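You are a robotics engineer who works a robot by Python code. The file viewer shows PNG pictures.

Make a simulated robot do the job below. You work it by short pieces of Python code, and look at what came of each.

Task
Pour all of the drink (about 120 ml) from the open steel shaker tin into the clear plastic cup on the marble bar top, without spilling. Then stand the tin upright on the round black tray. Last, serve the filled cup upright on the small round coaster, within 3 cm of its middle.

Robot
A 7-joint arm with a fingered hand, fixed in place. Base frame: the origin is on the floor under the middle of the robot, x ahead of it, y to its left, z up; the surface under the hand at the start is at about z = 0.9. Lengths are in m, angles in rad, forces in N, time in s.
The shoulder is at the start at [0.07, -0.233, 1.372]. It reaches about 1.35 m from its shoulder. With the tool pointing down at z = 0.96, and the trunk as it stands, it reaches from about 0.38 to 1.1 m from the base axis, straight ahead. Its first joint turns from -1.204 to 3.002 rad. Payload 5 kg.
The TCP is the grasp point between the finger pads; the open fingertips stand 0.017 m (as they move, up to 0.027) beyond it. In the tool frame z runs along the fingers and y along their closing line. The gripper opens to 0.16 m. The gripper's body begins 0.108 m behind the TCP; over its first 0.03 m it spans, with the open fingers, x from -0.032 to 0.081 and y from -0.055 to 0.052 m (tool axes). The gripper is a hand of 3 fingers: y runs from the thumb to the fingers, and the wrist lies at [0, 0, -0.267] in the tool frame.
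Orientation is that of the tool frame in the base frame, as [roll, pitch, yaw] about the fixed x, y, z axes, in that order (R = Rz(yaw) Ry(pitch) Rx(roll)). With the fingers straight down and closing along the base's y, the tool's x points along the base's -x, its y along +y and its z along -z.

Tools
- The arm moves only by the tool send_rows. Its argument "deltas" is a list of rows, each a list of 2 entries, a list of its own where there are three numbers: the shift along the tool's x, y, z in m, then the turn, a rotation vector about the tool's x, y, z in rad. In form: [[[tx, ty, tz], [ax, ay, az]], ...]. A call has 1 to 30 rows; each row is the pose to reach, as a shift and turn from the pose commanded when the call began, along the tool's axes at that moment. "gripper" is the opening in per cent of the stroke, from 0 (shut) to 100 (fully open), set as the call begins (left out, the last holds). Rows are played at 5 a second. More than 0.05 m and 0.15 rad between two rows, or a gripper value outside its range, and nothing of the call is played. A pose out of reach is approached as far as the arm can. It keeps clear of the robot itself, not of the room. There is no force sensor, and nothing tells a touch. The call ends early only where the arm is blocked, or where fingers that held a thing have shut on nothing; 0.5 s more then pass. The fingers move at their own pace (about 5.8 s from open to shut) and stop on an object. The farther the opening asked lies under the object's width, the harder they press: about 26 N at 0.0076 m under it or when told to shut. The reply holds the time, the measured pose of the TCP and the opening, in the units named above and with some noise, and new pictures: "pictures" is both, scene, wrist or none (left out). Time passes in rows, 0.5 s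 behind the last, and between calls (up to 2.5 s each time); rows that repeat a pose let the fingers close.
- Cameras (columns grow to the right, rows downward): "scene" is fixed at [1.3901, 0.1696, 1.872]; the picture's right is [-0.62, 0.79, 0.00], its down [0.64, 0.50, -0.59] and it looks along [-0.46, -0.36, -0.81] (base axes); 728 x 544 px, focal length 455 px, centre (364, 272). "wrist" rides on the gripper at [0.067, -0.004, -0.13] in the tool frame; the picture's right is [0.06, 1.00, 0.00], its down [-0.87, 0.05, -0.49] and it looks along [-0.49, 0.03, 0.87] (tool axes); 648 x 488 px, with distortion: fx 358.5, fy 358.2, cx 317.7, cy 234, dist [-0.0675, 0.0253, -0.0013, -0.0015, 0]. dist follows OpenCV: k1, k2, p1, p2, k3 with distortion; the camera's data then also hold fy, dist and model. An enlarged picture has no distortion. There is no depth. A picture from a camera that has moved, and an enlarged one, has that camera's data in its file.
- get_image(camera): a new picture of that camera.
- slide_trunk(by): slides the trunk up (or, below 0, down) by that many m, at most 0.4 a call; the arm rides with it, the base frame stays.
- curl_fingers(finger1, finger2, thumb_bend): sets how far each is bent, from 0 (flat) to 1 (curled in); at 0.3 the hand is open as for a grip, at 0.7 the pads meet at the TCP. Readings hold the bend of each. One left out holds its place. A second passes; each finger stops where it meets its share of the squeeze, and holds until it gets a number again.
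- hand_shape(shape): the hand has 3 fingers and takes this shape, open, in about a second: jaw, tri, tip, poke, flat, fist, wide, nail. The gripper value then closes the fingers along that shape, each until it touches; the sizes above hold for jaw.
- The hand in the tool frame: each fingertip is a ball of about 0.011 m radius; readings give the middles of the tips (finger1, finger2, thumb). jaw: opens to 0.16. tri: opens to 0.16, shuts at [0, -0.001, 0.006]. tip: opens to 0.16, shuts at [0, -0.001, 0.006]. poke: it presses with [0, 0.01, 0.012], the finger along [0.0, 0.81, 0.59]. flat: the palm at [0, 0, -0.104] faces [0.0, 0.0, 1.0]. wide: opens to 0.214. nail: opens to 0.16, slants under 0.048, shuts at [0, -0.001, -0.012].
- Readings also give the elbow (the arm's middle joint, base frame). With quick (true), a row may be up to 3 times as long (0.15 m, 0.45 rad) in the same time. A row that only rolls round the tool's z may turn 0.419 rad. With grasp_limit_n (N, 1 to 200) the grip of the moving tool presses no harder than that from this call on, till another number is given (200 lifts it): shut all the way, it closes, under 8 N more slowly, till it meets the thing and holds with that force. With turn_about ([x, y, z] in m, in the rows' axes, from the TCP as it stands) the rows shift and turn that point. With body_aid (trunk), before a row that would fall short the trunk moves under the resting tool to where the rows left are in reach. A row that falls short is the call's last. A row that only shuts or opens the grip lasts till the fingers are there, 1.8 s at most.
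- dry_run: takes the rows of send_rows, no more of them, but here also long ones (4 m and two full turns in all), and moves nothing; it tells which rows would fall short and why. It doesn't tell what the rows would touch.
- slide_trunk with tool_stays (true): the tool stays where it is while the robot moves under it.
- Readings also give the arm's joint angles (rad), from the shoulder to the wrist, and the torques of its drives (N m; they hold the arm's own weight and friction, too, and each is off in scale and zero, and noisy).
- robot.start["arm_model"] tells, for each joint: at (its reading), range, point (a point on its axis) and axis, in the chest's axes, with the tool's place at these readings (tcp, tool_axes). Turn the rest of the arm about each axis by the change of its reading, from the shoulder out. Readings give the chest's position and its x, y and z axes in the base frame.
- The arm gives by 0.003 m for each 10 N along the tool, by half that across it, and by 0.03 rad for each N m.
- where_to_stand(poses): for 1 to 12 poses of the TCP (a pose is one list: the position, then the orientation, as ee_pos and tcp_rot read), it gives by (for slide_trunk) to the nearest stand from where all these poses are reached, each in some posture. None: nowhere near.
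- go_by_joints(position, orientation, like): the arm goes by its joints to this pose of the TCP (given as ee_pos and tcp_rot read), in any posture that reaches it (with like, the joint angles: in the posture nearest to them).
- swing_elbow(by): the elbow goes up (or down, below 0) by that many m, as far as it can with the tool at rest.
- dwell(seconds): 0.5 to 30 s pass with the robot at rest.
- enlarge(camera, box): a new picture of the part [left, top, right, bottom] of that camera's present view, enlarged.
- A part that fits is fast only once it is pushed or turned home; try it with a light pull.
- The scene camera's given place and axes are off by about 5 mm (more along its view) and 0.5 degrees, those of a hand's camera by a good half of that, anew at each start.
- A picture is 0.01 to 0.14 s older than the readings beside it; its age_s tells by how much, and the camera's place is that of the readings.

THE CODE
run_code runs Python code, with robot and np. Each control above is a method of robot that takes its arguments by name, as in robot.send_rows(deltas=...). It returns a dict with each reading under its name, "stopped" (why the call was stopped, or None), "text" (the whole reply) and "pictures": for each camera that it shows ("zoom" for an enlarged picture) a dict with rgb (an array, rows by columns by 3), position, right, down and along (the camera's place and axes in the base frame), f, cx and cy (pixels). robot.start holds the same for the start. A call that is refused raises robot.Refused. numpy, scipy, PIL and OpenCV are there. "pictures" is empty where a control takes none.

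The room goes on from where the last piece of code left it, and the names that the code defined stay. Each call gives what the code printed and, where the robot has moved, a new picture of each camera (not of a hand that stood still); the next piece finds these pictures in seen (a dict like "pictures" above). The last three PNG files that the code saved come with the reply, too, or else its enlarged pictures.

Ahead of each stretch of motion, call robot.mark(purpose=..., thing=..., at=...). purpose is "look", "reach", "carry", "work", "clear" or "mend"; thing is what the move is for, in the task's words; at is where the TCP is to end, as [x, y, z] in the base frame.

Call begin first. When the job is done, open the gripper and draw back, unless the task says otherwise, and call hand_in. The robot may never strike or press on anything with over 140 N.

Request:
begin()

```text
The code runs in /workdir/runs/start0.
t: 0.0
ee_pos: [0.4409, -0.5704, 1.2047]
tcp_rot: [-3.142, -0.002, 3.14]
finger_gap: 0.1598
shape: jaw
bend: [0.3, 0.3, 0.3]
fingertips: [[0.015, 0.0899, 0.0068], [-0.0148, 0.09, 0.0071], [-0.0004, -0.0924, 0.0053]]
joint angles: [0.187, 2.232, -0.23, 2.297, -1.11, 0.468, 0.695]
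joint torques: [16.24, 42.55, 16.46, -9.52, -0.16, 0.17, 0.05]
elbow: [0.0442, -0.6809, 1.709]
trunk travel left (down, up): [-0.762, 0.178]
chest position: [0.0015, -0.0078, 1.3714]
chest axes: [[1.0, -0.0002, -0.0016], [0.0002, 1.0, 0.0055], [0.0016, -0.0055, 1.0]]
at 0 s; pictures: scene, wrist
```

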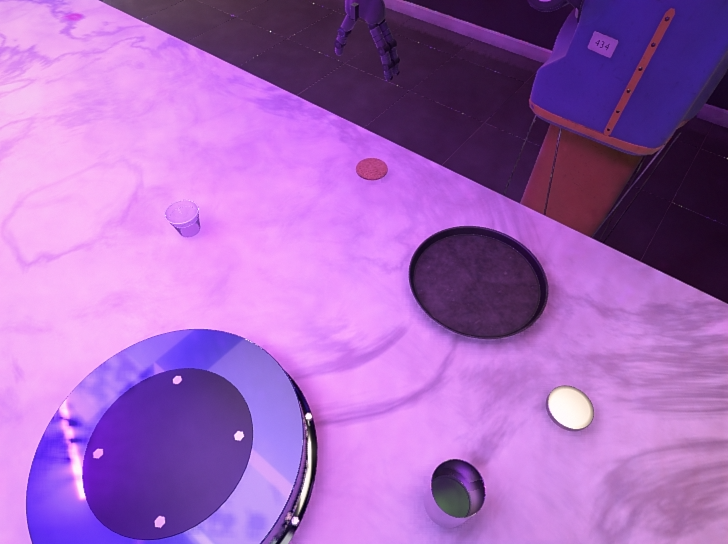

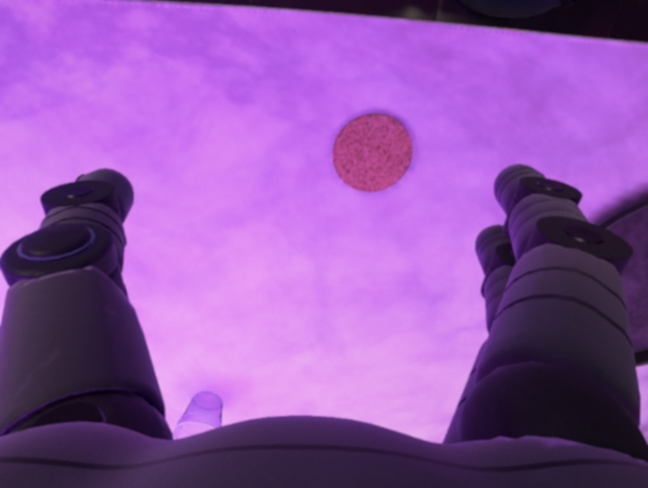

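```python
import json
print(robot.start.keys())
print(json.dumps(robot.start['arm_model'],default=str))
for k,v in robot.start['pictures'].items():
    print(k,{a:b for a,b in v.items() if a!='rgb'})
from PIL import Image
zs={}
for n,b in dict(tin=[408,444,508,544],cup=[143,180,223,260],coaster=[332,129,412,209]).items():
    r=robot.enlarge(camera='scene',box=b)
    zs[n]=r['pictures']['zoom']
    print({a:b for a,b in zs[n].items() if a!='rgb'},zs[n]['rgb'].shape)
    Image.fromarray(zs[n]['rgb']).save(n+'.png')
```

```text
dict_keys(['stopped', 'text', 't', 'ee_pos', 'tcp_rot', 'finger_gap', 'shape', 'bend', 'fingertips', 'joint angles', 'joint torques', 'elbow', 'trunk travel left (down, up)', 'chest position', 'chest axes', 'pictures', 'arm_model'])
{"at": [0.18623, 2.23297, -0.23003, 2.2965, -1.1102, 0.46722, 0.69534], "range": [[-1.15192, 2.96706], [-0.40143, 2.56563], [-2.56563, 2.56563], [0.03491, 2.51327], [-1.46608, 1.46608], [-2.00713, 2.00713], [-3.00197, 3.00197]], "point": [[0.0678, -0.1377, 0.0014], [0.0678, -0.2256, 0.0019], [0.0484, -0.3579, 0.1044], [0.0406, -0.6719, 0.3438], [0.4086, -0.5209, 0.1917], [0.436, -0.5544, 0.108], [0.4361, -0.555, 0.053]], "axis": [[0.0, -1.0, 0.0055], [-0.9824, -0.001, -0.1868], [-0.1149, -0.7853, 0.6083], [0.0805, 0.603, 0.7937], [0.5712, -0.6804, 0.459], [0.7675, 0.641, -0.0049], [0.0024, -0.0105, -0.9999]], "slides": [false, false, false, false, false, false, false], "tcp": [0.4366, -0.5572, -0.1587], "tool_axes": [[-1.0, -0.0004, -0.0024], [-0.0004, 0.9999, -0.0105], [0.0024, -0.0105, -0.9999]]}
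scene {'position': array([1.3901, 0.1696, 1.872 ]), 'right': array([-0.6176,  0.7865,  0.    ]), 'down': array([ 0.6369,  0.5001, -0.5868]), 'along': array([-0.4615, -0.3624, -0.8097]), 'f': 455.2, 'cx': 364.0, 'cy': 272.0, 'age_s': 0.061}
wrist {'position': array([ 0.3735, -0.5738,  1.3352]), 'right': array([-6.17e-02,  9.98e-01, -4.00e-04]), 'down': array([0.8702, 0.0541, 0.4897]), 'along': array([ 0.4889,  0.0298, -0.8718]), 'f': 358.5, 'cx': 317.7, 'cy': 234.0, 'fy': 358.2, 'dist': array([-0.0675,  0.0253, -0.0013, -0.0015,  0.    ]), 'model': 'radial', 'age_s': 0.032}
{'position': array([1.3901, 0.1696, 1.872 ]), 'right': array([-0.6176,  0.7865,  0.    ]), 'down': array([ 0.6369,  0.5001, -0.5868]), 'along': array([-0.4615, -0.3624, -0.8097]), 'f': 2476.4, 'cx': -147.4, 'cy': -935.7, 'age_s': 0.061} (544, 728, 3)
{'position': array([1.3901, 0.1696, 1.872 ]), 'right': array([-0.6176,  0.7865,  0.    ]), 'down': array([ 0.6369,  0.5001, -0.5868]), 'along': array([-0.4615, -0.3624, -0.8097]), 'f': 3095.5, 'cx': 1594.8, 'cy': 625.6, 'age_s': 0.061} (544, 728, 3)
{'position': array([1.3901, 0.1696, 1.872 ]), 'right': array([-0.6176,  0.7865,  0.    ]), 'down': array([ 0.6369,  0.5001, -0.5868]), 'along': array([-0.4615, -0.3624, -0.8097]), 'f': 3095.5, 'cx': 309.6, 'cy': 972.4, 'age_s': 0.061} (544, 728, 3)
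at 0 s; pictures: tin.png, cup.png, coaster.png
```

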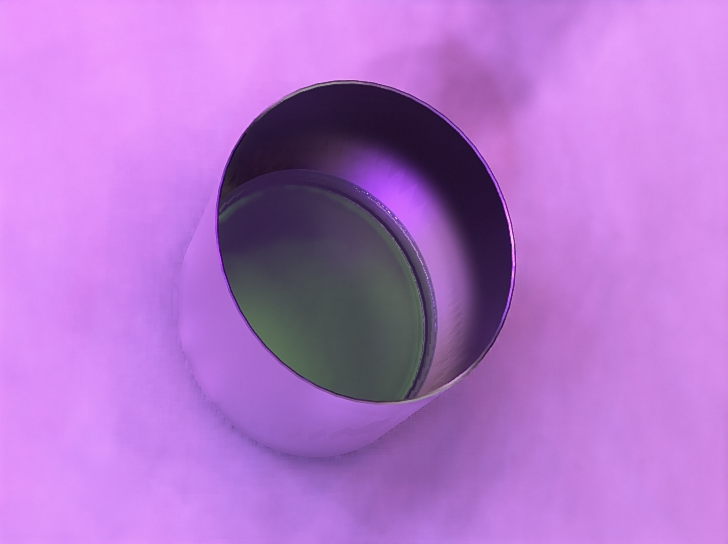

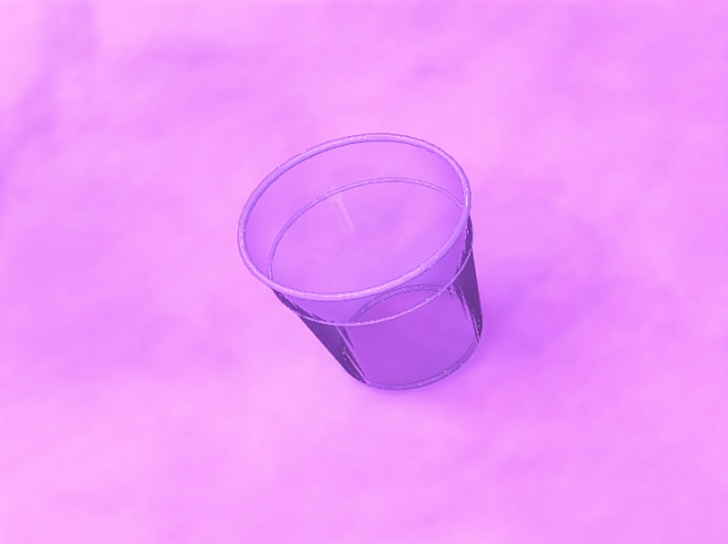

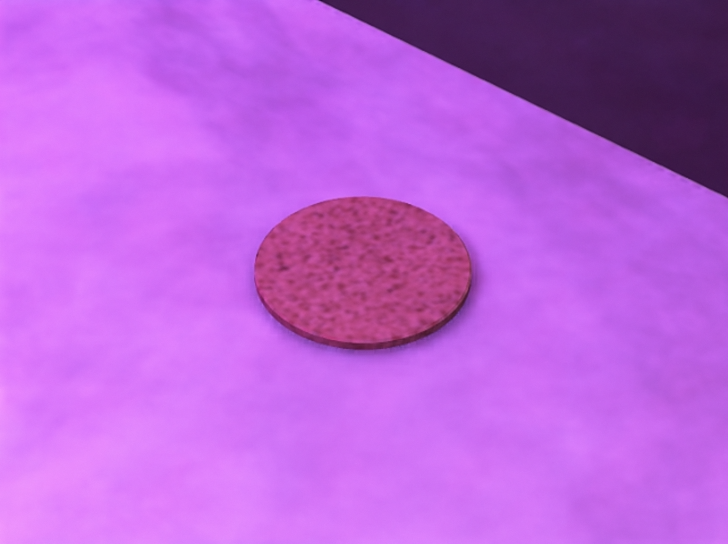

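```python
for n,c,b in [('tray','scene',[395,215,565,350]),('lamp','scene',[530,368,610,448]),('wcup','wrist',[150,370,250,450])]:
    r=robot.enlarge(camera=c,box=b)
    zs[n]=r['pictures']['zoom']
    print({a:b for a,b in zs[n].items() if a!='rgb'},zs[n]['rgb'].shape)
    Image.fromarray(zs[n]['rgb']).save(n+'.png')
zs['wcoaster']=robot.enlarge(camera='wrist',box=[312,102,432,202])['pictures']['zoom']
```

```text
{'position': array([1.3901, 0.1696, 1.872 ]), 'right': array([-0.6176,  0.7865,  0.    ]), 'down': array([ 0.6369,  0.5001, -0.5868]), 'along': array([-0.4615, -0.3624, -0.8097]), 'f': 1834.4, 'cx': -103.4, 'cy': 229.7, 'age_s': 0.061} (544, 728, 3)
{'position': array([1.3901, 0.1696, 1.872 ]), 'right': array([-0.6176,  0.7865,  0.    ]), 'down': array([ 0.6369,  0.5001, -0.5868]), 'along': array([-0.4615, -0.3624, -0.8097]), 'f': 3095.5, 'cx': -1036.8, 'cy': -652.8, 'age_s': 0.061} (544, 728, 3)
{'position': array([ 0.3735, -0.5738,  1.3352]), 'right': array([-6.17e-02,  9.98e-01, -4.00e-04]), 'down': array([0.8702, 0.0541, 0.4897]), 'along': array([ 0.4889,  0.0298, -0.8718]), 'f': 2035.4, 'cx': 1009.2, 'cy': -782.9, 'age_s': 0.032} (488, 648, 3)
at 0 s; pictures: tray.png, lamp.png, wcup.png
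```

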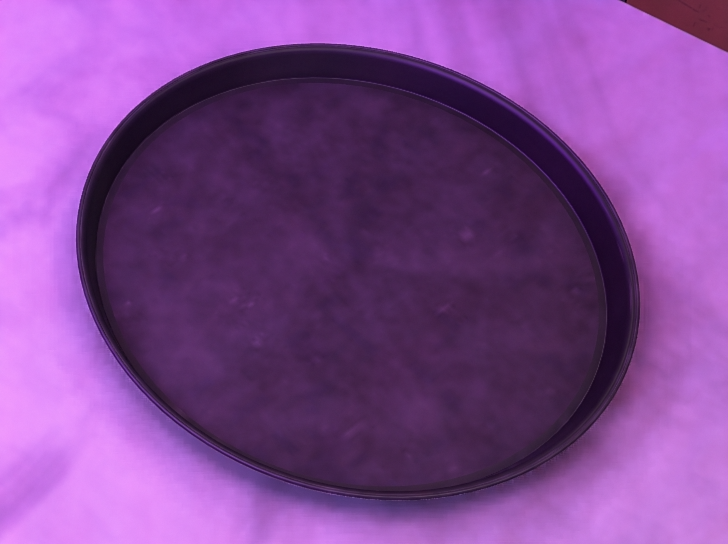

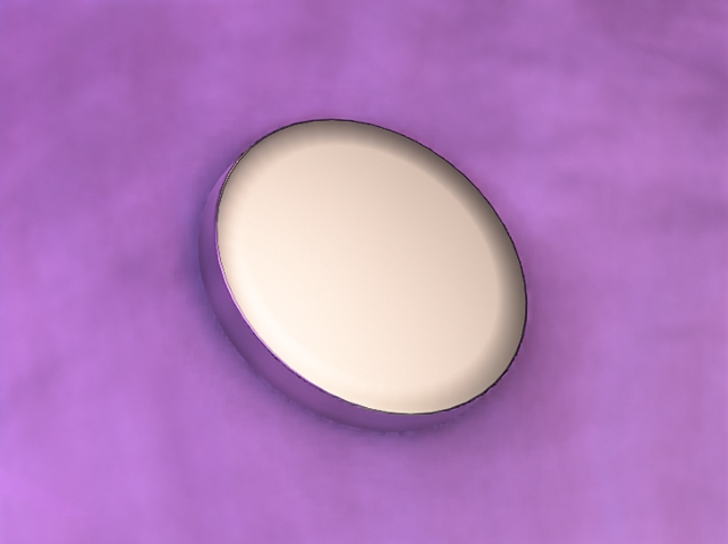

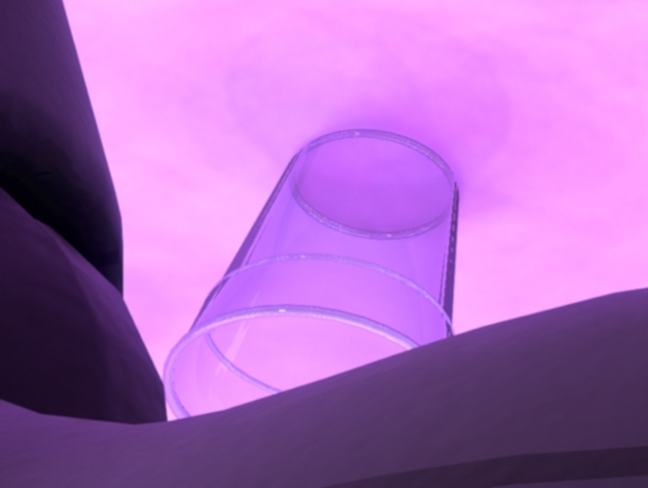

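```python
import cv2
from scipy.optimize import least_squares
from scipy.spatial.transform import Rotation as Rot
def ray(p,u,v):
    if p.get('dist') is not None and np.any(p['dist']):
        K=np.array([[p['f'],0,p['cx']],[0,p['fy'],p['cy']],[0,0,1]])
        x,y=cv2.undistortPoints(np.array([[[u,v]]],float),K,np.array(p['dist']))[0,0]
    else: x=(u-p['cx'])/p['f'];y=(v-p['cy'])/p['f']
    d=p['along']+x*p['right']+y*p['down'];return d/np.linalg.norm(d)
def onz(p,u,v,z):
    d=ray(p,u,v);return p['position']+d*(z-p['position'][2])/d[2]
def proj(p,X):
    X=np.atleast_2d(X)-p['position']
    c=np.stack([X@p['right'],X@p['down'],X@p['along']],1)
    if p.get('dist') is not None and np.any(p['dist']):
        K=np.array([[p['f'],0,p['cx']],[0,p['fy'],p['cy']],[0,0,1]])
        return cv2.projectPoints(c,np.zeros(3),np.zeros(3),K,np.array(p['dist']))[0][:,0]
    return c[:,:2]/c[:,2:]*p['f']+[p['cx'],p['cy']]
def circ(p,pts,z):
    P=np.array([onz(p,u,v,z) for u,v in pts])[:,:2]
    r=least_squares(lambda a:np.linalg.norm(P-a[:2],axis=1)-a[2],[*P.mean(0),.04])
    return r.x.round(4),np.abs(r.fun).max().round(4)
def tri(obs):
    A=np.zeros((3,3));b=np.zeros(3)
    for p,u,v in obs:
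        d=ray(p,u,v);M=np.eye(3)-np.outer(d,d);A+=M;b+=M@p['position']
    X=np.linalg.solve(A,b)
    return X.round(4),[np.linalg.norm(np.cross(ray(p,u,v),X-p['position'])).round(4) for p,u,v in obs]
S=robot.start['pictures']['scene'];W=robot.start['pictures']['wrist']
print('coaster',tri([(zs['coaster'],363,268),(W,372.5,152)]))
print('cup base',tri([(zs['cup'],411,336),(zs['wcup'],374,183)]))
co=[(254,270),(363,196),(471,268),(363,343),(290,215),(440,218),(436,322),(288,322)]
cw=[(332.5,152),(372,113),(412,152),(372,191)]
cb_s=[(400,389),(365,382),(450,372),(478,340),(410,284),(370,299),(345,330),(450,290)]
cb_w=[(357,130),(292,172),(457,195),(385,238),(320,219),(420,146),(310,144),(435,226)]
cr_s=[(238,240),(380,133),(471,198),(326,300),(270,283),(430,262),(300,155),(440,150),(260,186),(390,286)]
cr_w=[(281,306),(164,375),(200,324),(350,316),(410,341),(180,415)]
tr=[(347,80),(217,225),(516,262),(385,403),(470,141),(254,124),(262,341),(476,364),(420,100),(320,386)]
tb=[(315,458),(250,440),(205,395),(180,330),(370,445)]
for z in [.89,.9,.91]:
    print(z,'coaster',circ(zs['coaster'],co,z+.005),circ(W,cw,z+.005))
    print('  cup base',circ(zs['cup'],cb_s,z),circ(zs['wcup'],cb_w,z))
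    print('  tin base',circ(zs['tin'],tb,z))
for z in [.96,.97,.98,.99,1.0]:
    print(z,'cup rim',circ(zs['cup'],cr_s,z),circ(zs['wcup'],cr_w,z))
for z in [.98,1.0,1.02,1.04,1.06,1.08]:
    print(z,'tin rim',circ(zs['tin'],tr,z))
ty=[(77,240),(320,43),(639,300),(400,499),(150,98),(520,112),(570,448),(180,423)]
for z in [.9,.92,.93]:print('tray',circ(zs['tray'],ty,z))
print('tray floor',circ(zs['tray'],[(96,250),(320,78),(606,315),(160,127),(500,138),(560,423)],.903))
print('lid',circ(zs['lamp'],[(330,119),(216,230),(527,300),(410,414),(270,352),(470,182)],.915))
print('big',circ(S,[(200,329),(27,500),(303,440),(80,385),(270,355),(280,520)],.95))
print('edge',onz(S,100,0,.9),onz(S,728,305,.9),onz(W,648,42,.9),onz(W,170,0,.9))
```

```text
coaster (array([ 0.4986, -0.498 ,  0.8955]), [np.float64(0.0006), np.float64(0.0006)])
cup base (array([ 1.0188, -0.754 ,  0.8883]), [np.float64(0.0013), np.float64(0.0013)])
0.89 coaster (array([ 0.4985, -0.4992,  0.0505]), np.float64(0.0007)) (array([ 0.5009, -0.4974,  0.0502]), np.float64(0.0001))
  cup base (array([ 1.0195, -0.7546,  0.0291]), np.float64(0.0011)) (array([ 1.0162, -0.7521,  0.0284]), np.float64(0.0007))
  tin base (array([1.1671, 0.1994, 0.0444]), np.float64(0.0003))
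0.9 coaster (array([ 0.5076, -0.4924,  0.05  ]), np.float64(0.0007)) (array([ 0.498 , -0.4992,  0.049 ]), np.float64(0.0001))
  cup base (array([ 1.0233, -0.7451,  0.0288]), np.float64(0.0011)) (array([ 1.0018, -0.7481,  0.0277]), np.float64(0.0007))
  tin base (array([1.1694, 0.1991, 0.0439]), np.float64(0.0003))
0.91 coaster (array([ 0.5167, -0.4855,  0.0495]), np.float64(0.0007)) (array([ 0.4951, -0.5009,  0.0479]), np.float64(0.0001))
  cup base (array([ 1.027 , -0.7357,  0.0285]), np.float64(0.001)) (array([ 0.9874, -0.7441,  0.0271]), np.float64(0.0007))
  tin base (array([1.1717, 0.1988, 0.0435]), np.float64(0.0003))
0.96 cup rim (array([ 1.0178, -0.7576,  0.0452]), np.float64(0.0009)) (array([ 1.0187, -0.7538,  0.0444]), np.float64(0.0005))
0.97 cup rim (array([ 1.0219, -0.7474,  0.0447]), np.float64(0.0009)) (array([ 1.0015, -0.749 ,  0.0432]), np.float64(0.0004))
0.98 cup rim (array([ 1.026 , -0.7372,  0.0442]), np.float64(0.0009)) (array([ 0.9843, -0.7442,  0.042 ]), np.float64(0.0004))
0.99 cup rim (array([ 1.0301, -0.7271,  0.0437]), np.float64(0.0009)) (array([ 0.9671, -0.7394,  0.0408]), np.float64(0.0004))
1.0 cup rim (array([ 1.0342, -0.7169,  0.0432]), np.float64(0.0009)) (array([ 0.9499, -0.7346,  0.0396]), np.float64(0.0004))
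0.98 tin rim (array([1.1537, 0.2002, 0.0489]), np.float64(0.0003))
1.0 tin rim (array([1.159 , 0.1995, 0.0478]), np.float64(0.0003))
1.02 tin rim (array([1.1643, 0.1988, 0.0467]), np.float64(0.0003))
1.04 tin rim (array([1.1696, 0.1981, 0.0456]), np.float64(0.0003))
1.06 tin rim (array([1.1749, 0.1974, 0.0445]), np.float64(0.0003))
1.08 tin rim (array([1.1802, 0.1968, 0.0434]), np.float64(0.0003))
tray (array([ 0.6671, -0.0207,  0.179 ]), np.float64(0.0028))
tray (array([ 0.6819, -0.0167,  0.1754]), np.float64(0.0027))
tray (array([ 0.6894, -0.0148,  0.1735]), np.float64(0.0027))
tray floor (array([ 0.6833, -0.0173,  0.1609]), np.float64(0.0012))
lid (array([0.8512, 0.3087, 0.0472]), np.float64(0.0003))
big (array([ 1.4294, -0.2793,  0.2589]), np.float64(0.0017))
edge [ 0.36554128 -2.19627045  0.9       ] [0.35314715 0.51492603 0.9       ] [ 0.35132414 -0.20730048  0.9       ] [ 0.34813447 -0.72937226  0.9       ]
at 0 s; pictures: none, as the robot has not moved
```

```python
for n,c,b in [('hand','scene',[305,0,425,90]),('big','scene',[0,300,340,544])]:
    r=robot.enlarge(camera=c,box=b)
    zs[n]=r['pictures']['zoom']
    Image.fromarray(zs[n]['rgb']).save(n+'.png')
AM=robot.start['arm_model']
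q0=np.array(AM['at']);PT=np.array(AM['point']);AX=np.array(AM['axis']);RG=np.array(AM['range'])
AX=AX/np.linalg.norm(AX,axis=1)[:,None]
CH=np.array(robot.start['chest position']);CA=np.array(robot.start['chest axes']).T
def fk(q,ch=None):
    ch=CH if ch is None else ch
    R=np.eye(3);t=np.zeros(3);pts=[]
    for i in range(7):
        pts.append(R@PT[i]+t)
        Ri=Rot.from_rotvec(AX[i]*(q[i]-q0[i])).as_matrix()
        t=R@(PT[i]-Ri@PT[i])+t;R=R@Ri
    p=R@np.array(AM['tcp'])+t;Rt=R@np.array(AM['tool_axes']).T
    return ch+CA@p,CA@Rt,np.array([ch+CA@x for x in pts])
def ik(p,R,qi,ch=None,w=1e-3):
    def f(q):
        a,b,_=fk(q,ch)
        return np.r_[a-p,.3*Rot.from_matrix(b@R.T).as_rotvec(),w*(q-qi)]
    r=least_squares(f,np.clip(qi,RG[:,0]+.021,RG[:,1]-.021),bounds=(RG[:,0]+.02,RG[:,1]-.02))
    return r.x,np.linalg.norm(r.fun[:6])
def side(yaw,pitch,roll=0):
    y,p=np.radians([yaw,pitch])
    z=np.array([np.cos(p)*np.cos(y),np.cos(p)*np.sin(y),-np.sin(p)])
    x=np.array([np.sin(p)*np.cos(y),np.sin(p)*np.sin(y),np.cos(p)])
    return np.c_[x,np.cross(z,x),z]@Rot.from_rotvec([0,0,np.radians(roll)]).as_matrix()
np.set_printoptions(precision=4,suppress=True,linewidth=160)
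print(fk(q0))
liq=[(292,185),(222,216),(425,325),(408,397),(360,212),(400,258),(255,191)]
for z in [.9,.91,.92,.93,.95]:print(z,circ(zs['tin'],liq,z))
```

```text
(array([ 0.4377, -0.5642,  1.2089]), array([[-1.    , -0.0002,  0.0008],
       [-0.0002,  1.    , -0.005 ],
       [-0.0008, -0.005 , -1.    ]]), array([[ 0.0693, -0.1455,  1.3719],
       [ 0.0693, -0.2334,  1.372 ],
       [ 0.05  , -0.3663,  1.4738],
       [ 0.0425, -0.6816,  1.7114],
       [ 0.4103, -0.5298,  1.5596],
       [ 0.4376, -0.5629,  1.4757],
       [ 0.4376, -0.5632,  1.4206]]))
0.9 (array([1.1691, 0.1988, 0.0426]), np.float64(0.0009))
0.91 (array([1.1713, 0.1985, 0.0421]), np.float64(0.0009))
0.92 (array([1.1736, 0.1982, 0.0417]), np.float64(0.0009))
0.93 (array([1.1759, 0.1979, 0.0413]), np.float64(0.0009))
0.95 (array([1.1804, 0.1973, 0.0404]), np.float64(0.0008))
at 0 s; pictures: hand.png, big.png
```

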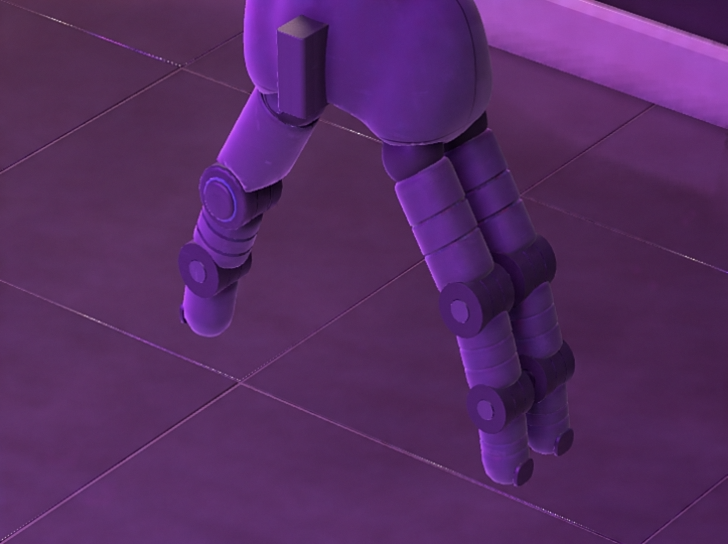

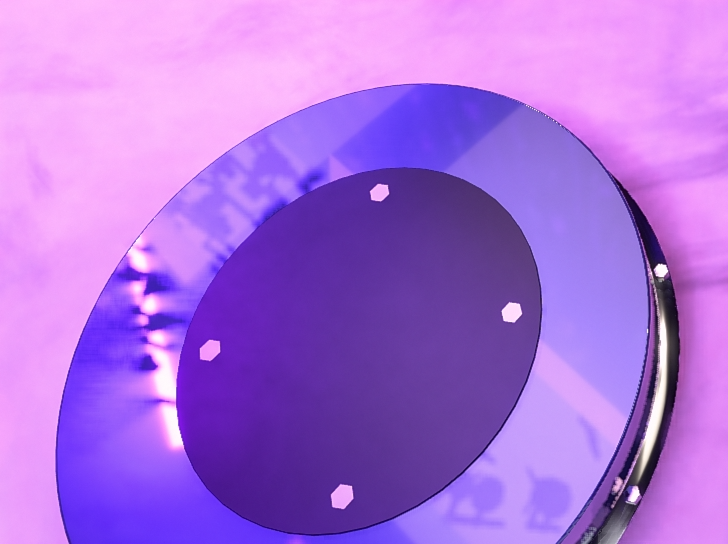

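```python
rng=np.random.default_rng(0)
def sols(p,R,ch=None,n=14):
    out=[]
    for i in range(n):
        qi=RG[:,0]+rng.random(7)*(RG[:,1]-RG[:,0])
        q,e=ik(np.array(p),R,qi,ch,w=1e-4)
        if e<1e-3: out.append(q)
    out.sort(key=lambda q:fk(q,ch)[2][3][2])
    return out
for name,p,R in [('tin',[1.167,.199,.96],side(22,15)),('pour0',[1.02,-.65,1.02],side(-20,15)),('tray',[.70,-.02,.965],side(30,15)),('cup',[1.018,-.754,.94],side(-25,25)),('coaster',[.5,-.498,.945],side(-10,25))]:
    print(name)
    for q in sols(p,R)[::2]: print('  ',q.round(2),fk(q)[2][3].round(2))
```

```text
tin
   [ 0.74 -0.15 -0.47  1.    0.01 -0.43  1.78] [ 0.47 -0.13  0.99]
   [ 1.35  0.1  -1.92  1.    0.12 -0.53 -2.98] [ 0.61 -0.26  1.23]
   [ 1.4   0.08 -2.03  1.    0.12 -0.54 -2.86] [ 0.62 -0.25  1.26]
   [ 1.6  -0.09 -2.55  1.    0.09 -0.59 -2.26] [ 0.63 -0.16  1.36]
pour0
   [ 0.51  0.09  0.54  1.53 -0.15 -0.73  1.45] [ 0.37 -0.3   0.9 ]
   [ 0.66 -0.1   0.83  1.53 -0.19 -0.77  1.1 ] [ 0.43 -0.2   0.94]
   [ 1.25 -0.32  1.67  1.53 -0.17 -0.87  0.16] [ 0.58 -0.09  1.19]
   [ 0.86  1.1  -1.13  1.53  0.13 -0.71  2.98] [ 0.3  -0.72  1.2 ]
   [ 1.39  1.12 -1.87  1.53  0.17 -0.74 -2.98] [ 0.34 -0.72  1.31]
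   [ 1.84  0.03  2.55  1.53  0.04 -0.92 -1.02] [ 0.62 -0.27  1.49]
tray
   [-0.13  0.04 -0.1   2.24 -0.56 -0.73  1.88] [ 0.03 -0.25  0.81]
   [ 0.78  0.86 -1.58  2.24  0.59 -0.73  2.32] [ 0.35 -0.64  1.09]
cup
   [ 0.65  0.08  0.76  1.32 -0.07 -0.79  1.18] [ 0.43 -0.31  0.94]
   [ 0.84 -0.07  1.08  1.32  0.   -0.8   0.73] [ 0.5  -0.23  1.01]
   [ 0.71  1.03 -0.84  1.32 -0.13 -0.63  2.98] [ 0.29 -0.7   1.15]
   [ 0.71  1.03 -0.84  1.32 -0.13 -0.63  2.98] [ 0.29 -0.7   1.15]
   [ 1.28 -0.14  1.73  1.32  0.12 -0.76 -0.1 ] [ 0.61 -0.19  1.2 ]
   [ 1.74  0.96 -2.53  1.32 -0.   -0.58 -2.41] [ 0.41 -0.68  1.4 ]
coaster
   [-0.06 -0.22  1.19  2.46 -1.45 -0.69  2.31] [ 0.05 -0.15  0.82]
   [-0.55  0.15  0.69  2.47 -0.69 -0.67  2.33] [-0.19 -0.34  0.89]
   [-0.75  0.44  0.48  2.47 -0.26 -0.67  2.34] [-0.25 -0.49  0.98]
   [ 0.17  1.56 -1.42  2.46  1.18 -0.68  2.39] [ 0.08 -0.79  1.33]
   [ 0.93  1.56 -2.2   2.46  1.2  -0.68  2.39] [ 0.09 -0.79  1.33]
at 0 s; pictures: none, as the robot has not moved
```

```python
from scipy.spatial.transform import Slerp
def Rof(r): return Rot.from_euler('xyz',r['tcp_rot']).as_matrix()
cmd_p=np.array(robot.start['ee_pos']);cmd_R=Rof(robot.start)
def rows_of(poses,p0=None,R0=None):
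    p0=cmd_p if p0 is None else p0;R0=cmd_R if R0 is None else R0
    return [[(R0.T@(p-p0)).tolist(),Rot.from_matrix(R0.T@R).as_rotvec().tolist()] for p,R in poses]
print(side(0,90,-180),cmd_R)
def ease(s,a=.2):
    # trapezoid speed
    v=1/(1-a)
    return np.where(s<a,v*s*s/(2*a),np.where(s>1-a,1-v*(1-s)**2/(2*a),v*(s-a/2)))
def bez(P,s):
    P=[np.array(x,float) for x in P]
    while len(P)>1:P=[(1-s)*a+s*b for a,b in zip(P[:-1],P[1:])]
    return P[0]
def steps(poses):
    ps=[(cmd_p,cmd_R)]+poses
    return max(np.linalg.norm(a[0]-b[0]) for a,b in zip(ps[:-1],ps[1:])),max(Rot.from_matrix(a[1].T@b[1]).magnitude() for a,b in zip(ps[:-1],ps[1:]))
tin=np.array([1.168,.199,.96])
pre=tin-.17*side(22,20)[:,2]+[0,0,.03]
print(pre)
ss=ease(np.arange(1,31)/30,.15)
path=[(bez([cmd_p,[.72,-.42,1.2],[.8,.03,1.15],pre],s),side(22*s,90-70*s,-180*(1-s))) for s in ss]
print(steps(path))
r=robot.dry_run(deltas=rows_of(path));print(r)
q=q0
for p,R in path[::2]+[path[-1]]:
    q,e=ik(p,R,q);print(q.round(2),fk(q)[2][3].round(2),round(e,4))
```

```text
[[-1.  0.  0.]
 [ 0.  1.  0.]
 [-0.  0. -1.]] [[-1.      0.0016 -0.002 ]
 [ 0.0016  1.      0.0004]
 [ 0.002   0.0004 -1.    ]]
[1.0199 0.1392 1.0481]
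(np.float64(0.03988444558648442), 0.1261060011236477)
{'stopped': None, 'text': 'would fall short: row 18, 19, 20, 21, 22, 23, 24, 25, 26, 27, 28, 29, 30 (row 18: joint 1, 7 at its end (1 is at the shoulder); short by 0.021 m and 0.07 rad; another posture of the arm reaches the last pose; with body_aid the robot looks for a place from which the rows are in reach)\nfingertips at the last pose, as now bent (base frame): [[1.062, 0.062, 1.062], [1.053, 0.058, 1.034], [0.987, 0.228, 1.048]]', 'would fall short': 'row 18, 19, 20, 21, 22, 23, 24, 25, 26, 27, 28, 29, 30 (row 18: joint 1, 7 at its end (1 is at the shoulder); short by 0.021 m and 0.07 rad; another posture of the arm reaches the last pose; with body_aid the robot looks for a place from which the rows are in reach)', 'fingertips at the last pose, as now bent (base frame)': [[1.062, 0.062, 1.062], [1.053, 0.058, 1.034], [0.987, 0.228, 1.048]], 'pictures': {}}
[ 0.17  2.22 -0.23  2.28 -1.11  0.46  0.7 ] [ 0.05 -0.68  1.71] 0.0
[ 0.12  2.21 -0.16  2.28 -1.08  0.43  0.85] [ 0.07 -0.69  1.7 ] 0.0
[-0.    2.2  -0.02  2.28 -1.02  0.36  1.14] [ 0.11 -0.69  1.7 ] 0.0
[-0.15  2.22  0.13  2.29 -0.92  0.26  1.49] [ 0.16 -0.68  1.71] 0.0
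[-0.3   2.28  0.26  2.29 -0.83  0.15  1.83] [ 0.21 -0.65  1.72] 0.0
[-0.43  2.35  0.38  2.29 -0.75  0.02  2.16] [ 0.27 -0.62  1.72] 0.0
[-0.56  2.44  0.49  2.28 -0.68 -0.11  2.48] [ 0.33 -0.58  1.73] 0.0
[-0.68  2.53  0.58  2.25 -0.64 -0.25  2.78] [ 0.39 -0.54  1.72] 0.0
[-1.04  2.44  1.03  2.18 -0.93 -0.43  2.98] [ 0.47 -0.57  1.58] 0.0
[-1.13  2.46  1.02  2.11 -0.7  -0.54  2.98] [ 0.49 -0.56  1.55] 0.0361
[-1.13  2.55  0.84  2.07 -0.27 -0.66  2.98] [ 0.51 -0.53  1.55] 0.0701
[-1.13  2.55  0.74  2.05  0.02 -0.65  2.98] [ 0.51 -0.53  1.55] 0.1172
[-1.13  2.55  0.68  2.03  0.23 -0.62  2.98] [ 0.51 -0.53  1.55] 0.1811
[-1.13  2.55  0.64  2.01  0.36 -0.6   2.98] [ 0.51 -0.53  1.55] 0.2438
[-1.13  2.55  0.62  2.01  0.42 -0.6   2.98] [ 0.51 -0.53  1.55] 0.2769
[-1.13  2.55  0.62  2.01  0.42 -0.6   2.98] [ 0.51 -0.53  1.55] 0.2811
at 0 s; pictures: scene, wrist
```

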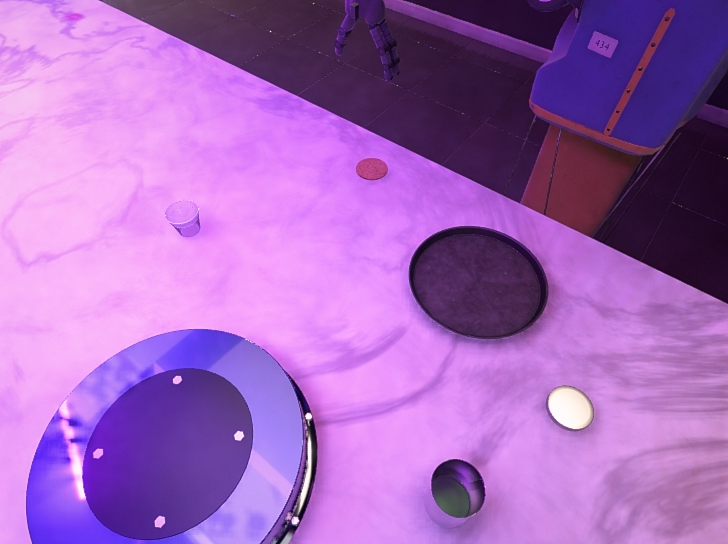

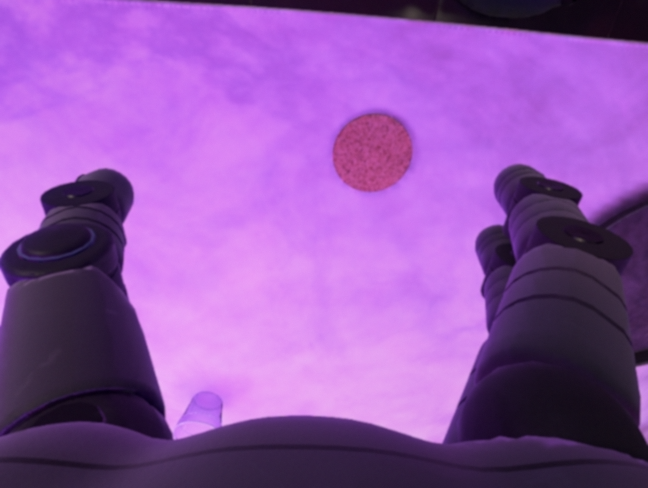

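```python
def ik7(p,R,q7,qi,ch=None):
    def f(q):
        a,b,_=fk(q,ch)
        return np.r_[a-p,.3*Rot.from_matrix(b@R.T).as_rotvec(),.05*(q[6]-q7)]
    r=least_squares(f,qi,bounds=(RG[:,0]+.02,RG[:,1]-.02))
    return r.x,np.linalg.norm(r.fun[:6])
pre=np.array([1.015,.137,1.06]);Rpre=side(22,17)
qi=np.array([.9,.2,-1.2,1.5,0,-.5,2.4])
for name,p,R in [('pre',pre,Rpre),('tin',[1.167,.199,.955],side(22,15)),('mid',[1.03,-.25,1.08],side(0,15)),('pour0',[1.04,-.62,1.02],side(-18,15)),('tray',[.68,-.02,.96],side(30,15)),('cup',[1.018,-.754,.935],side(-20,22)),('coaster',[.5,-.498,.94],side(-10,22)),('coaster',[.5,-.498,.94],side(20,22))]:
    print(name)
    for q7 in [2.1,2.3,2.5,2.7,2.9]:
        q,e=ik7(np.array(p),R,q7,qi);print('  ',q.round(2),fk(q)[2][3].round(2),fk(q)[2][4].round(2),round(e,4))
qpre,e=ik7(pre,Rpre,2.55,qi)
for s in np.linspace(0,1,11):
    p,R,P=fk(q0+(qpre-q0)*s);print(p,R[:,2],P[3])
```

```text
pre
   [ 0.65  0.14 -0.7   1.63 -0.02 -0.85  2.1 ] [ 0.43 -0.29  0.94] [ 0.72 -0.02  1.1 ] 0.0
   [ 0.75  0.24 -0.86  1.63 -0.02 -0.84  2.3 ] [ 0.46 -0.34  0.98] [ 0.73 -0.03  1.11] 0.0
   [ 0.87  0.33 -1.04  1.63 -0.01 -0.84  2.5 ] [ 0.5  -0.38  1.04] [ 0.73 -0.04  1.12] 0.0
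   [ 1.01  0.38 -1.24  1.63 -0.01 -0.84  2.7 ] [ 0.53 -0.41  1.1 ] [ 0.74 -0.04  1.13] 0.0
   [ 1.16  0.42 -1.44  1.63 -0.   -0.84  2.9 ] [ 0.55 -0.43  1.16] [ 0.74 -0.05  1.14] 0.0
tin
   [ 0.82 -0.03 -0.77  0.99  0.05 -0.43  2.1 ] [ 0.5  -0.19  1.01] [0.85 0.05 1.01] 0.0
   [ 0.89  0.03 -0.95  0.99  0.08 -0.44  2.3 ] [ 0.52 -0.22  1.04] [0.85 0.04 1.02] 0.0
   [ 0.97  0.08 -1.15  0.99  0.09 -0.45  2.5 ] [ 0.54 -0.24  1.07] [0.86 0.04 1.02] 0.0
   [ 1.06  0.11 -1.34  0.99  0.11 -0.47  2.7 ] [ 0.56 -0.26  1.11] [0.86 0.03 1.03] 0.0
   [ 1.16  0.13 -1.53  0.99  0.12 -0.49  2.9 ] [ 0.58 -0.27  1.15] [0.87 0.03 1.04] 0.0
mid
   [ 0.49  0.41 -0.36  1.78  0.01 -0.89  2.1 ] [ 0.34 -0.44  0.93] [ 0.7  -0.29  1.1 ] 0.0
   [ 0.56  0.55 -0.54  1.78  0.03 -0.89  2.3 ] [ 0.36 -0.51  0.98] [ 0.7  -0.3   1.11] 0.0
   [ 0.68  0.68 -0.75  1.78  0.05 -0.89  2.5 ] [ 0.38 -0.57  1.04] [ 0.7  -0.31  1.12] 0.0
   [ 0.84  0.78 -1.01  1.78  0.07 -0.9   2.7 ] [ 0.4  -0.61  1.11] [ 0.71 -0.32  1.13] 0.0
   [ 1.05  0.85 -1.3   1.78  0.08 -0.91  2.9 ] [ 0.42 -0.63  1.18] [ 0.71 -0.32  1.15] 0.0
pour0
   [ 0.41  0.53 -0.02  1.51 -0.05 -0.68  2.1 ] [ 0.3  -0.52  0.94] [ 0.71 -0.54  1.06] 0.0
   [ 0.43  0.68 -0.2   1.51 -0.01 -0.68  2.3 ] [ 0.29 -0.58  0.99] [ 0.7  -0.55  1.07] 0.0
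   [ 0.49  0.82 -0.42  1.51  0.03 -0.68  2.5 ] [ 0.29 -0.63  1.04] [ 0.7  -0.56  1.07] 0.0
   [ 0.61  0.94 -0.68  1.51  0.07 -0.68  2.7 ] [ 0.29 -0.67  1.1 ] [ 0.71 -0.57  1.08] 0.0
   [ 0.8   1.04 -1.02  1.51  0.11 -0.7   2.9 ] [ 0.31 -0.7   1.17] [ 0.71 -0.57  1.09] 0.0
tray
   [ 0.14  0.66 -0.77  2.27  0.15 -0.69  2.1 ] [ 0.16 -0.56  0.92] [ 0.4  -0.22  1.  ] 0.0
   [ 0.93  0.85 -1.81  2.26  0.76 -0.74  2.3 ] [ 0.38 -0.63  1.13] [ 0.41 -0.23  1.  ] 0.0
   [ 1.45  0.59 -2.55  2.25  1.25 -0.83  2.44] [ 0.54 -0.53  1.28] [ 0.42 -0.23  1.  ] 0.0014
   [ 1.46  0.6  -2.55  2.24  1.21 -0.83  2.48] [ 0.54 -0.53  1.29] [ 0.43 -0.24  1.01] 0.0052
   [ 1.48  0.61 -2.55  2.24  1.18 -0.83  2.51] [ 0.54 -0.54  1.3 ] [ 0.43 -0.24  1.01] 0.009
cup
   [ 0.41  0.56  0.14  1.3  -0.23 -0.59  2.1 ] [ 0.29 -0.54  0.95] [ 0.69 -0.66  1.02] 0.0
   [ 0.41  0.69 -0.04  1.3  -0.2  -0.56  2.3 ] [ 0.28 -0.59  0.99] [ 0.69 -0.67  1.03] 0.0
   [ 0.43  0.81 -0.24  1.3  -0.16 -0.54  2.5 ] [ 0.27 -0.63  1.03] [ 0.69 -0.68  1.04] 0.0
   [ 0.51  0.93 -0.49  1.31 -0.11 -0.52  2.7 ] [ 0.27 -0.67  1.08] [ 0.69 -0.68  1.05] 0.0
   [ 0.65  1.03 -0.8   1.31 -0.06 -0.5   2.9 ] [ 0.28 -0.7   1.14] [ 0.69 -0.68  1.06] 0.0
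coaster
   [-0.   -0.3   1.28  2.44 -1.45 -0.63  2.18] [ 0.08 -0.1   0.82] [ 0.16 -0.47  1.02] 0.0017
   [-1.    1.06  0.08  2.44  0.66 -0.6   2.3 ] [-0.14 -0.73  1.19] [ 0.16 -0.47  1.03] 0.0
   [ 1.21  1.5  -2.55  2.44  1.32 -0.62  2.36] [ 0.12 -0.79  1.32] [ 0.17 -0.48  1.03] 0.0031
   [ 1.23  1.52 -2.55  2.43  1.27 -0.62  2.39] [ 0.11 -0.79  1.33] [ 0.17 -0.49  1.04] 0.0066
   [ 1.25  1.54 -2.55  2.43  1.23 -0.61  2.41] [ 0.1  -0.79  1.33] [ 0.17 -0.49  1.04] 0.01
coaster
   [ 2.33  2.55 -2.45  2.27 -0.63 -0.04  2.4 ] [-0.24 -0.57  1.04] [ 0.18 -0.61  1.07] 0.0032
   [ 2.33  2.55 -2.45  2.27 -0.64 -0.04  2.4 ] [-0.24 -0.57  1.04] [ 0.19 -0.62  1.07] 0.0012
   [ 1.88  2.12 -2.55  2.28  0.01 -0.01  2.53] [-0.18 -0.72  1.26] [ 0.19 -0.61  1.08] 0.0006
   [-0.74  1.9  -0.73  2.26  1.11 -0.1   2.7 ] [ 0.2  -0.77  1.47] [ 0.19 -0.62  1.07] 0.0
   [-1.13  2.12 -0.6   2.24  1.45 -0.16  2.74] [ 0.33 -0.72  1.46] [ 0.19 -0.63  1.07] 0.0021
[ 0.4377 -0.5642  1.2089] [ 0.0008 -0.005  -1.    ] [ 0.0425 -0.6816  1.7114]
[ 0.5121 -0.5604  1.1633] [ 0.198   0.1375 -0.9705] [ 0.0412 -0.7387  1.6185]
[ 0.5902 -0.5453  1.1227] [ 0.3761  0.2525 -0.8915] [ 0.0556 -0.7766  1.5188]
[ 0.6698 -0.5175  1.0869] [ 0.5262  0.3335 -0.7822] [ 0.0858 -0.7942  1.4179]
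[ 0.7487 -0.4748  1.056 ] [ 0.6449  0.3805 -0.6628] [ 0.1305 -0.7907  1.3213]
[ 0.8241 -0.4148  1.0312] [ 0.7336  0.3992 -0.55  ] [ 0.1872 -0.7663  1.2342]
[ 0.8927 -0.3361  1.0142] [ 0.7962  0.3985 -0.4552] [ 0.2522 -0.7221  1.1608]
[ 0.9506 -0.2387  1.0073] [ 0.8381  0.3877 -0.3837] [ 0.3213 -0.6597  1.1044]
[ 0.9931 -0.1245  1.0123] [ 0.8644  0.3746 -0.3354] [ 0.3894 -0.5817  1.0669]
[1.0158 0.0025 1.0301] [ 0.8794  0.364  -0.3068] [ 0.4518 -0.4909  1.0491]
[1.015 0.137 1.06 ] [ 0.8866  0.3582 -0.2924] [ 0.5035 -0.3908  1.0502]
at 0 s; pictures: none, as the robot has not moved
```

```python
qpre,e=ik7(pre,Rpre,2.65,qi)
robot.mark(purpose='reach',thing='steel shaker tin',at=[1.168,.199,.955])
r=robot.go_by_joints(position=pre.tolist(),orientation=Rot.from_matrix(Rpre).as_euler('xyz').tolist(),like=qpre.tolist())
print(r['text'])
cmd_p=pre.copy();cmd_R=Rpre.copy()
```

```text
t: 9.5
ee_pos: [1.016, 0.1356, 1.0593]
tcp_rot: [3.14, -1.27, 0.385]
finger_gap: 0.1599
shape: jaw
bend: [0.3, 0.3, 0.3]
fingertips: [[0.0154, 0.0903, 0.0056], [-0.0144, 0.0902, 0.0061], [-0.0004, -0.0924, 0.0053]]
joint angles: [0.974, 0.374, -1.19, 1.648, -0.01, -0.86, 2.651]
joint torques: [71.45, -0.22, 21.64, 11.16, 1.93, 0.93, 0.0]
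elbow: [0.518, -0.4065, 1.0831]
trunk travel left (down, up): [-0.762, 0.178]
chest position: [0.0077, -0.0033, 1.3701]
chest axes: [[1.0, 0.0, -0.005], [0.0, 1.0, 0.0025], [0.005, -0.0025, 1.0]]
at 9 s; pictures: scene, wrist
```

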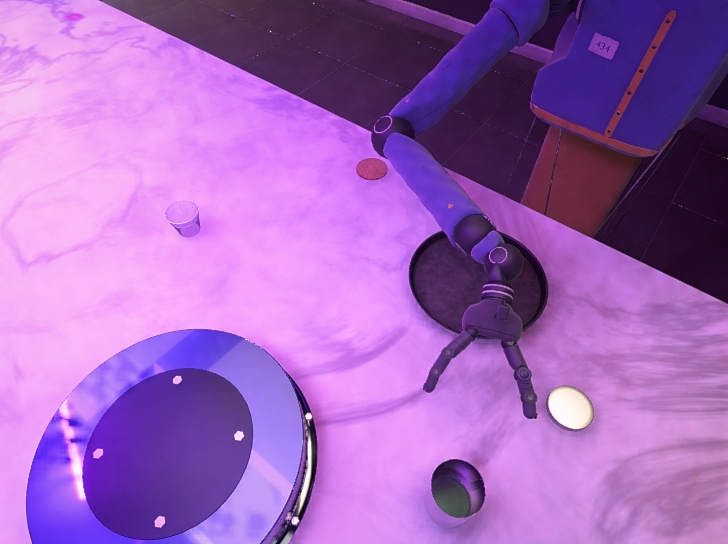

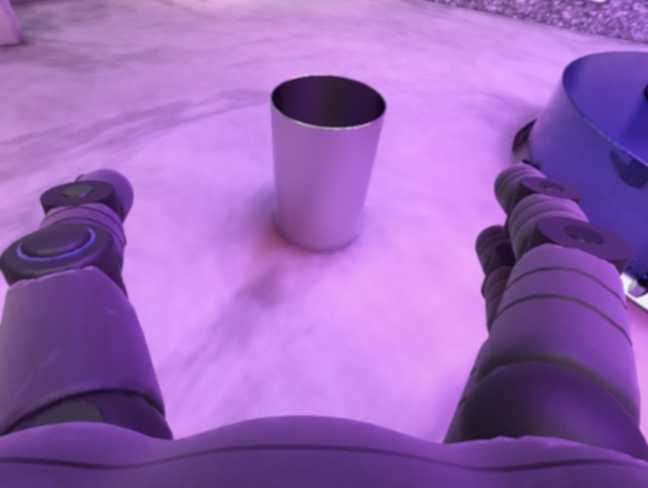

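```python
W1=seen['wrist'];r1=r
zs['wtin']=robot.enlarge(camera='wrist',box=[200,60,460,260])['pictures']['zoom']
Image.fromarray(zs['wtin']['rgb']).resize((1296,976),Image.LANCZOS).save('wtin.png')
zs['hand1']=robot.enlarge(camera='scene',box=[400,300,570,430])['pictures']['zoom']
im=zs['hand1']['rgb'].copy()
for t in r1['fingertips']:
    u,v=proj(zs['hand1'],np.array(r1['ee_pos'])+Rof(r1)@np.array(t))[0];print(u,v)
    cv2.circle(im,(int(u),int(v)),int(.011*zs['hand1']['f']/.85),(0,255,0),1)
Image.fromarray(im).save('hand1.png')
print({a:b for a,b in zs['wtin'].items() if a!='rgb'})
```

```text
117.5936705490065 338.4185434597009
114.54379131385963 346.41392090791044
529.7399161755818 453.0074700655769
{'position': array([0.917 , 0.1028, 1.1613]), 'right': array([ 0.3906, -0.9186,  0.0609]), 'down': array([-0.6519, -0.3227, -0.6862]), 'along': array([ 0.65  ,  0.2283, -0.7249]), 'f': 854.4, 'cx': 292.7, 'cy': 424.5, 'age_s': 0.017}
at 9 s; pictures: wtin.png, hand1.png
```

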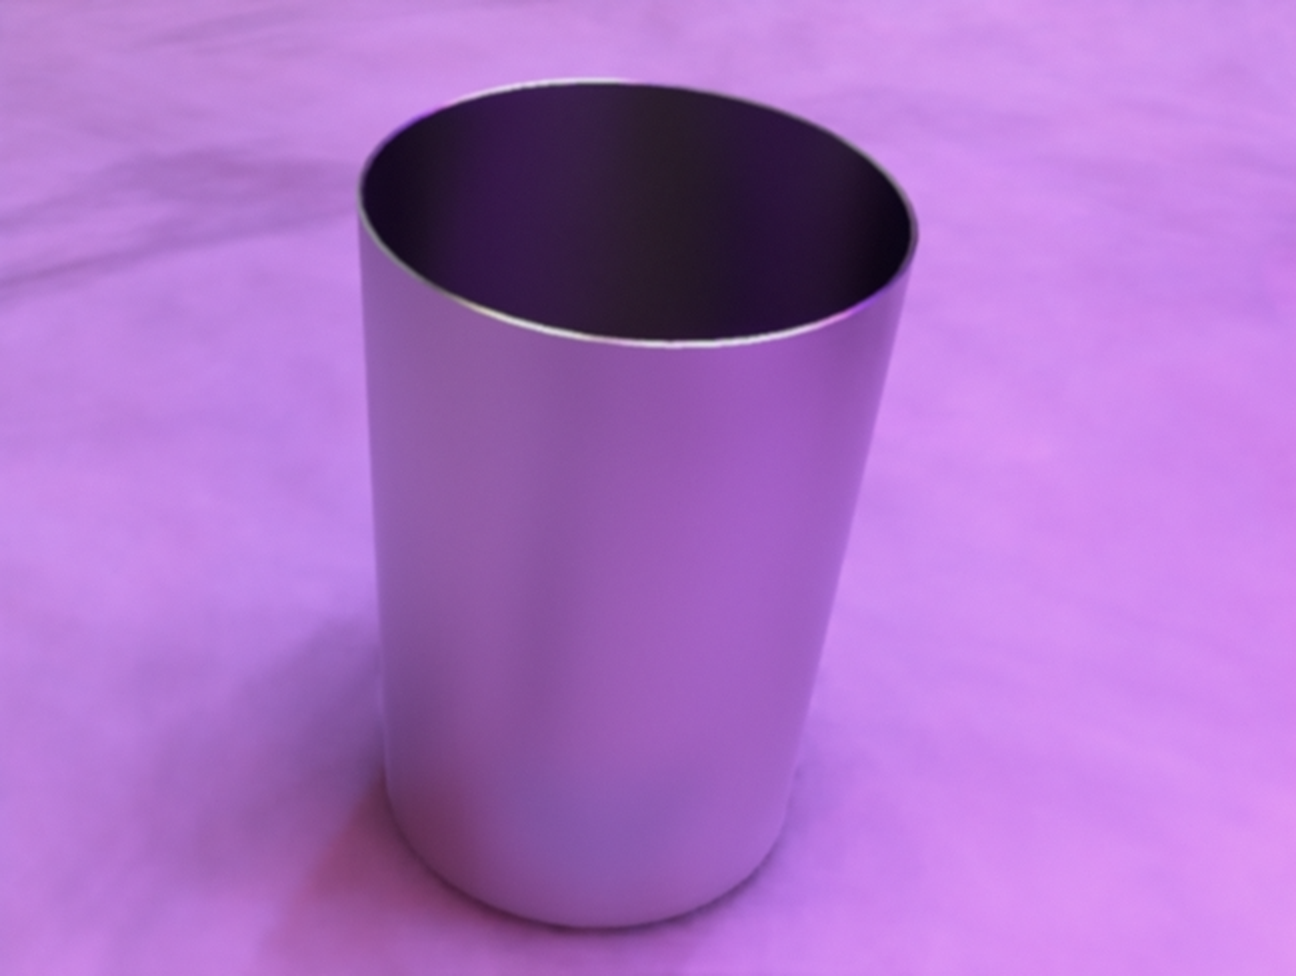

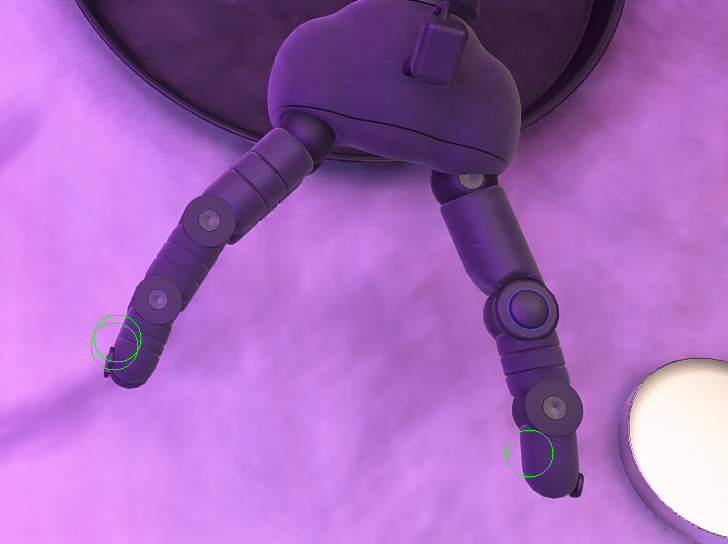

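```python
wtr=np.array([(360,195),(590,80),(916,232),(680,345),(450,104),(800,119),(880,172),(850,315),(470,306),(390,255),(560,334),(780,337),(700,88)])/2
wtb=np.array([(590,928),(500,912),(440,877),(400,828),(680,914),(740,880),(777,838)])/2
for z in [1.0,1.01,1.02,1.03,1.04]:print(z,circ(zs['wtin'],wtr,z),circ(zs['tin'],tr,z))
for z in [.88,.89,.9,.91]:print(z,circ(zs['wtin'],wtb,z),circ(zs['tin'],tb,z))
def adj(p,e):
    # e: shift and turn in camera's own axes
    B=np.c_[p['right'],p['down'],p['along']];B2=B@Rot.from_rotvec(e[3:]).as_matrix()
    d=dict(p);d.update(position=p['position']+B@e[:3],right=B2[:,0],down=B2[:,1],along=B2[:,2]);return d
def cres(p,pts,c,z,r,sig):
    P=np.array([onz(p,u,v,z) for u,v in pts])[:,:2]
    return (np.linalg.norm(P-c,axis=1)-r)/sig
def pres(p,uv,X,sig):
    return np.cross(ray(p,*uv),X-p['position'])/sig
def tips(r): return [np.array(r['ee_pos'])+Rof(r)@np.array(t) for t in r['fingertips']]
t0=tips(robot.start);t1=tips(r1)
print(proj(zs['hand'],np.array(t0)))
print(proj(W1,np.array(t1)))
names='zt tx ty th trr trb cx cy ch crr crb kx ky kr'.split()
x0=np.r_[np.zeros(12),.9,1.16,.2,.13,.046,.043,1.01,-.75,.07,.044,.028,.5,-.5,.05]
extra=[]
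def res(x):
    es,ew=x[:6],x[6:12];g=dict(zip(names,x[12:]))
    s=lambda n:adj(zs[n],es);w=lambda n:adj(zs[n],ew)
    T=[g['tx'],g['ty']];C=[g['cx'],g['cy']];K=[g['kx'],g['ky']];zt=g['zt']
    o=[es[:3]/[.004,.004,.007],es[3:]/.007,ew[:3]/.0025,ew[3:]/.004,[(zt-.9)/.02],
       cres(s('tin'),tr,T,zt+g['th'],g['trr'],.0007),cres(s('tin'),tb,T,zt,g['trb'],.0015),
       cres(w('wtin'),wtr,T,zt+g['th'],g['trr'],.0007),cres(w('wtin'),wtb,T,zt,g['trb'],.001),
       cres(s('cup'),cr_s,C,zt+g['ch'],g['crr'],.001),cres(s('cup'),cb_s,C,zt+.001,g['crb'],.0015),
       cres(w('wcup'),cr_w,C,zt+g['ch'],g['crr'],.001),cres(w('wcup'),cb_w,C,zt+.001,g['crb'],.0015),
       cres(s('coaster'),co,K,zt+.005,g['kr'],.001),cres(adj(W,ew),cw,K,zt+.005,g['kr'],.001),
       pres(s('hand1'),(553,473),t1[2],.0015),pres(s('hand1'),(137,359),t1[0],.0015),
       pres(s('hand'),(207,313),t0[2],.002),pres(s('hand'),(505,462),t0[1],.002),pres(s('hand'),(547,432),t0[0],.002)]
    for f in extra:o.append(f(es,ew,g))
    return np.concatenate(o)
def solve():
    global ES,EW,G
    sol=least_squares(res,x0,x_scale=.01);sd=np.sqrt(np.diag(np.linalg.inv(sol.jac.T@sol.jac)))
    ES,EW=sol.x[:6],sol.x[6:12];G=dict(zip(names,sol.x[12:]))
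    print('cost',sol.cost,len(sol.fun),ES,EW)
    print({n:(round(float(a),4),round(float(b),4)) for n,a,b in zip(names,sol.x[12:],sd[12:])});return sol
sol=solve()
```

```text
1.0 (array([1.2349, 0.2155, 0.0569]), np.float64(0.0015)) (array([1.159 , 0.1995, 0.0478]), np.float64(0.0003))
1.01 (array([1.2152, 0.2085, 0.0534]), np.float64(0.0014)) (array([1.1616, 0.1992, 0.0473]), np.float64(0.0003))
1.02 (array([1.1955, 0.2015, 0.0499]), np.float64(0.0014)) (array([1.1643, 0.1988, 0.0467]), np.float64(0.0003))
1.03 (array([1.1758, 0.1945, 0.0463]), np.float64(0.0013)) (array([1.1669, 0.1985, 0.0462]), np.float64(0.0003))
1.04 (array([1.1561, 0.1875, 0.0428]), np.float64(0.0012)) (array([1.1696, 0.1981, 0.0456]), np.float64(0.0003))
0.88 (array([1.1908, 0.2003, 0.0469]), np.float64(0.0005)) (array([1.1649, 0.1997, 0.0448]), np.float64(0.0003))
0.89 (array([1.181 , 0.1968, 0.0452]), np.float64(0.0005)) (array([1.1671, 0.1994, 0.0444]), np.float64(0.0003))
0.9 (array([1.1713, 0.1934, 0.0435]), np.float64(0.0004)) (array([1.1694, 0.1991, 0.0439]), np.float64(0.0003))
0.91 (array([1.1616, 0.1899, 0.0419]), np.float64(0.0004)) (array([1.1717, 0.1988, 0.0435]), np.float64(0.0003))
[[546.7708 424.3384]
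 [507.2074 454.3795]
 [211.0078 302.9046]]
[[541.0714 194.8135]
 [516.8967 254.2837]
 [103.6008 204.2075]]
cost 19.785402029058023 107 [-0.0047  0.0005  0.0132  0.0064  0.0026  0.0047] [ 0.0024  0.0043 -0.0057 -0.004   0.0002 -0.0014]
{'zt': (0.9021, 0.0011), 'tx': (1.1639, 0.0011), 'ty': (0.1874, 0.001), 'th': (0.1311, 0.0012), 'trr': (0.0453, 0.0002), 'trb': (0.0439, 0.0007), 'cx': (1.014, 0.0012), 'cy': (-0.7479, 0.0017), 'ch': (0.0722, 0.0005), 'crr': (0.0444, 0.0003), 'crb': (0.0284, 0.0004), 'kx': (0.5022, 0.0011), 'ky': (-0.4959, 0.001), 'kr': (0.0498, 0.0003)}
at 9 s; pictures: none, as the robot has not moved
```

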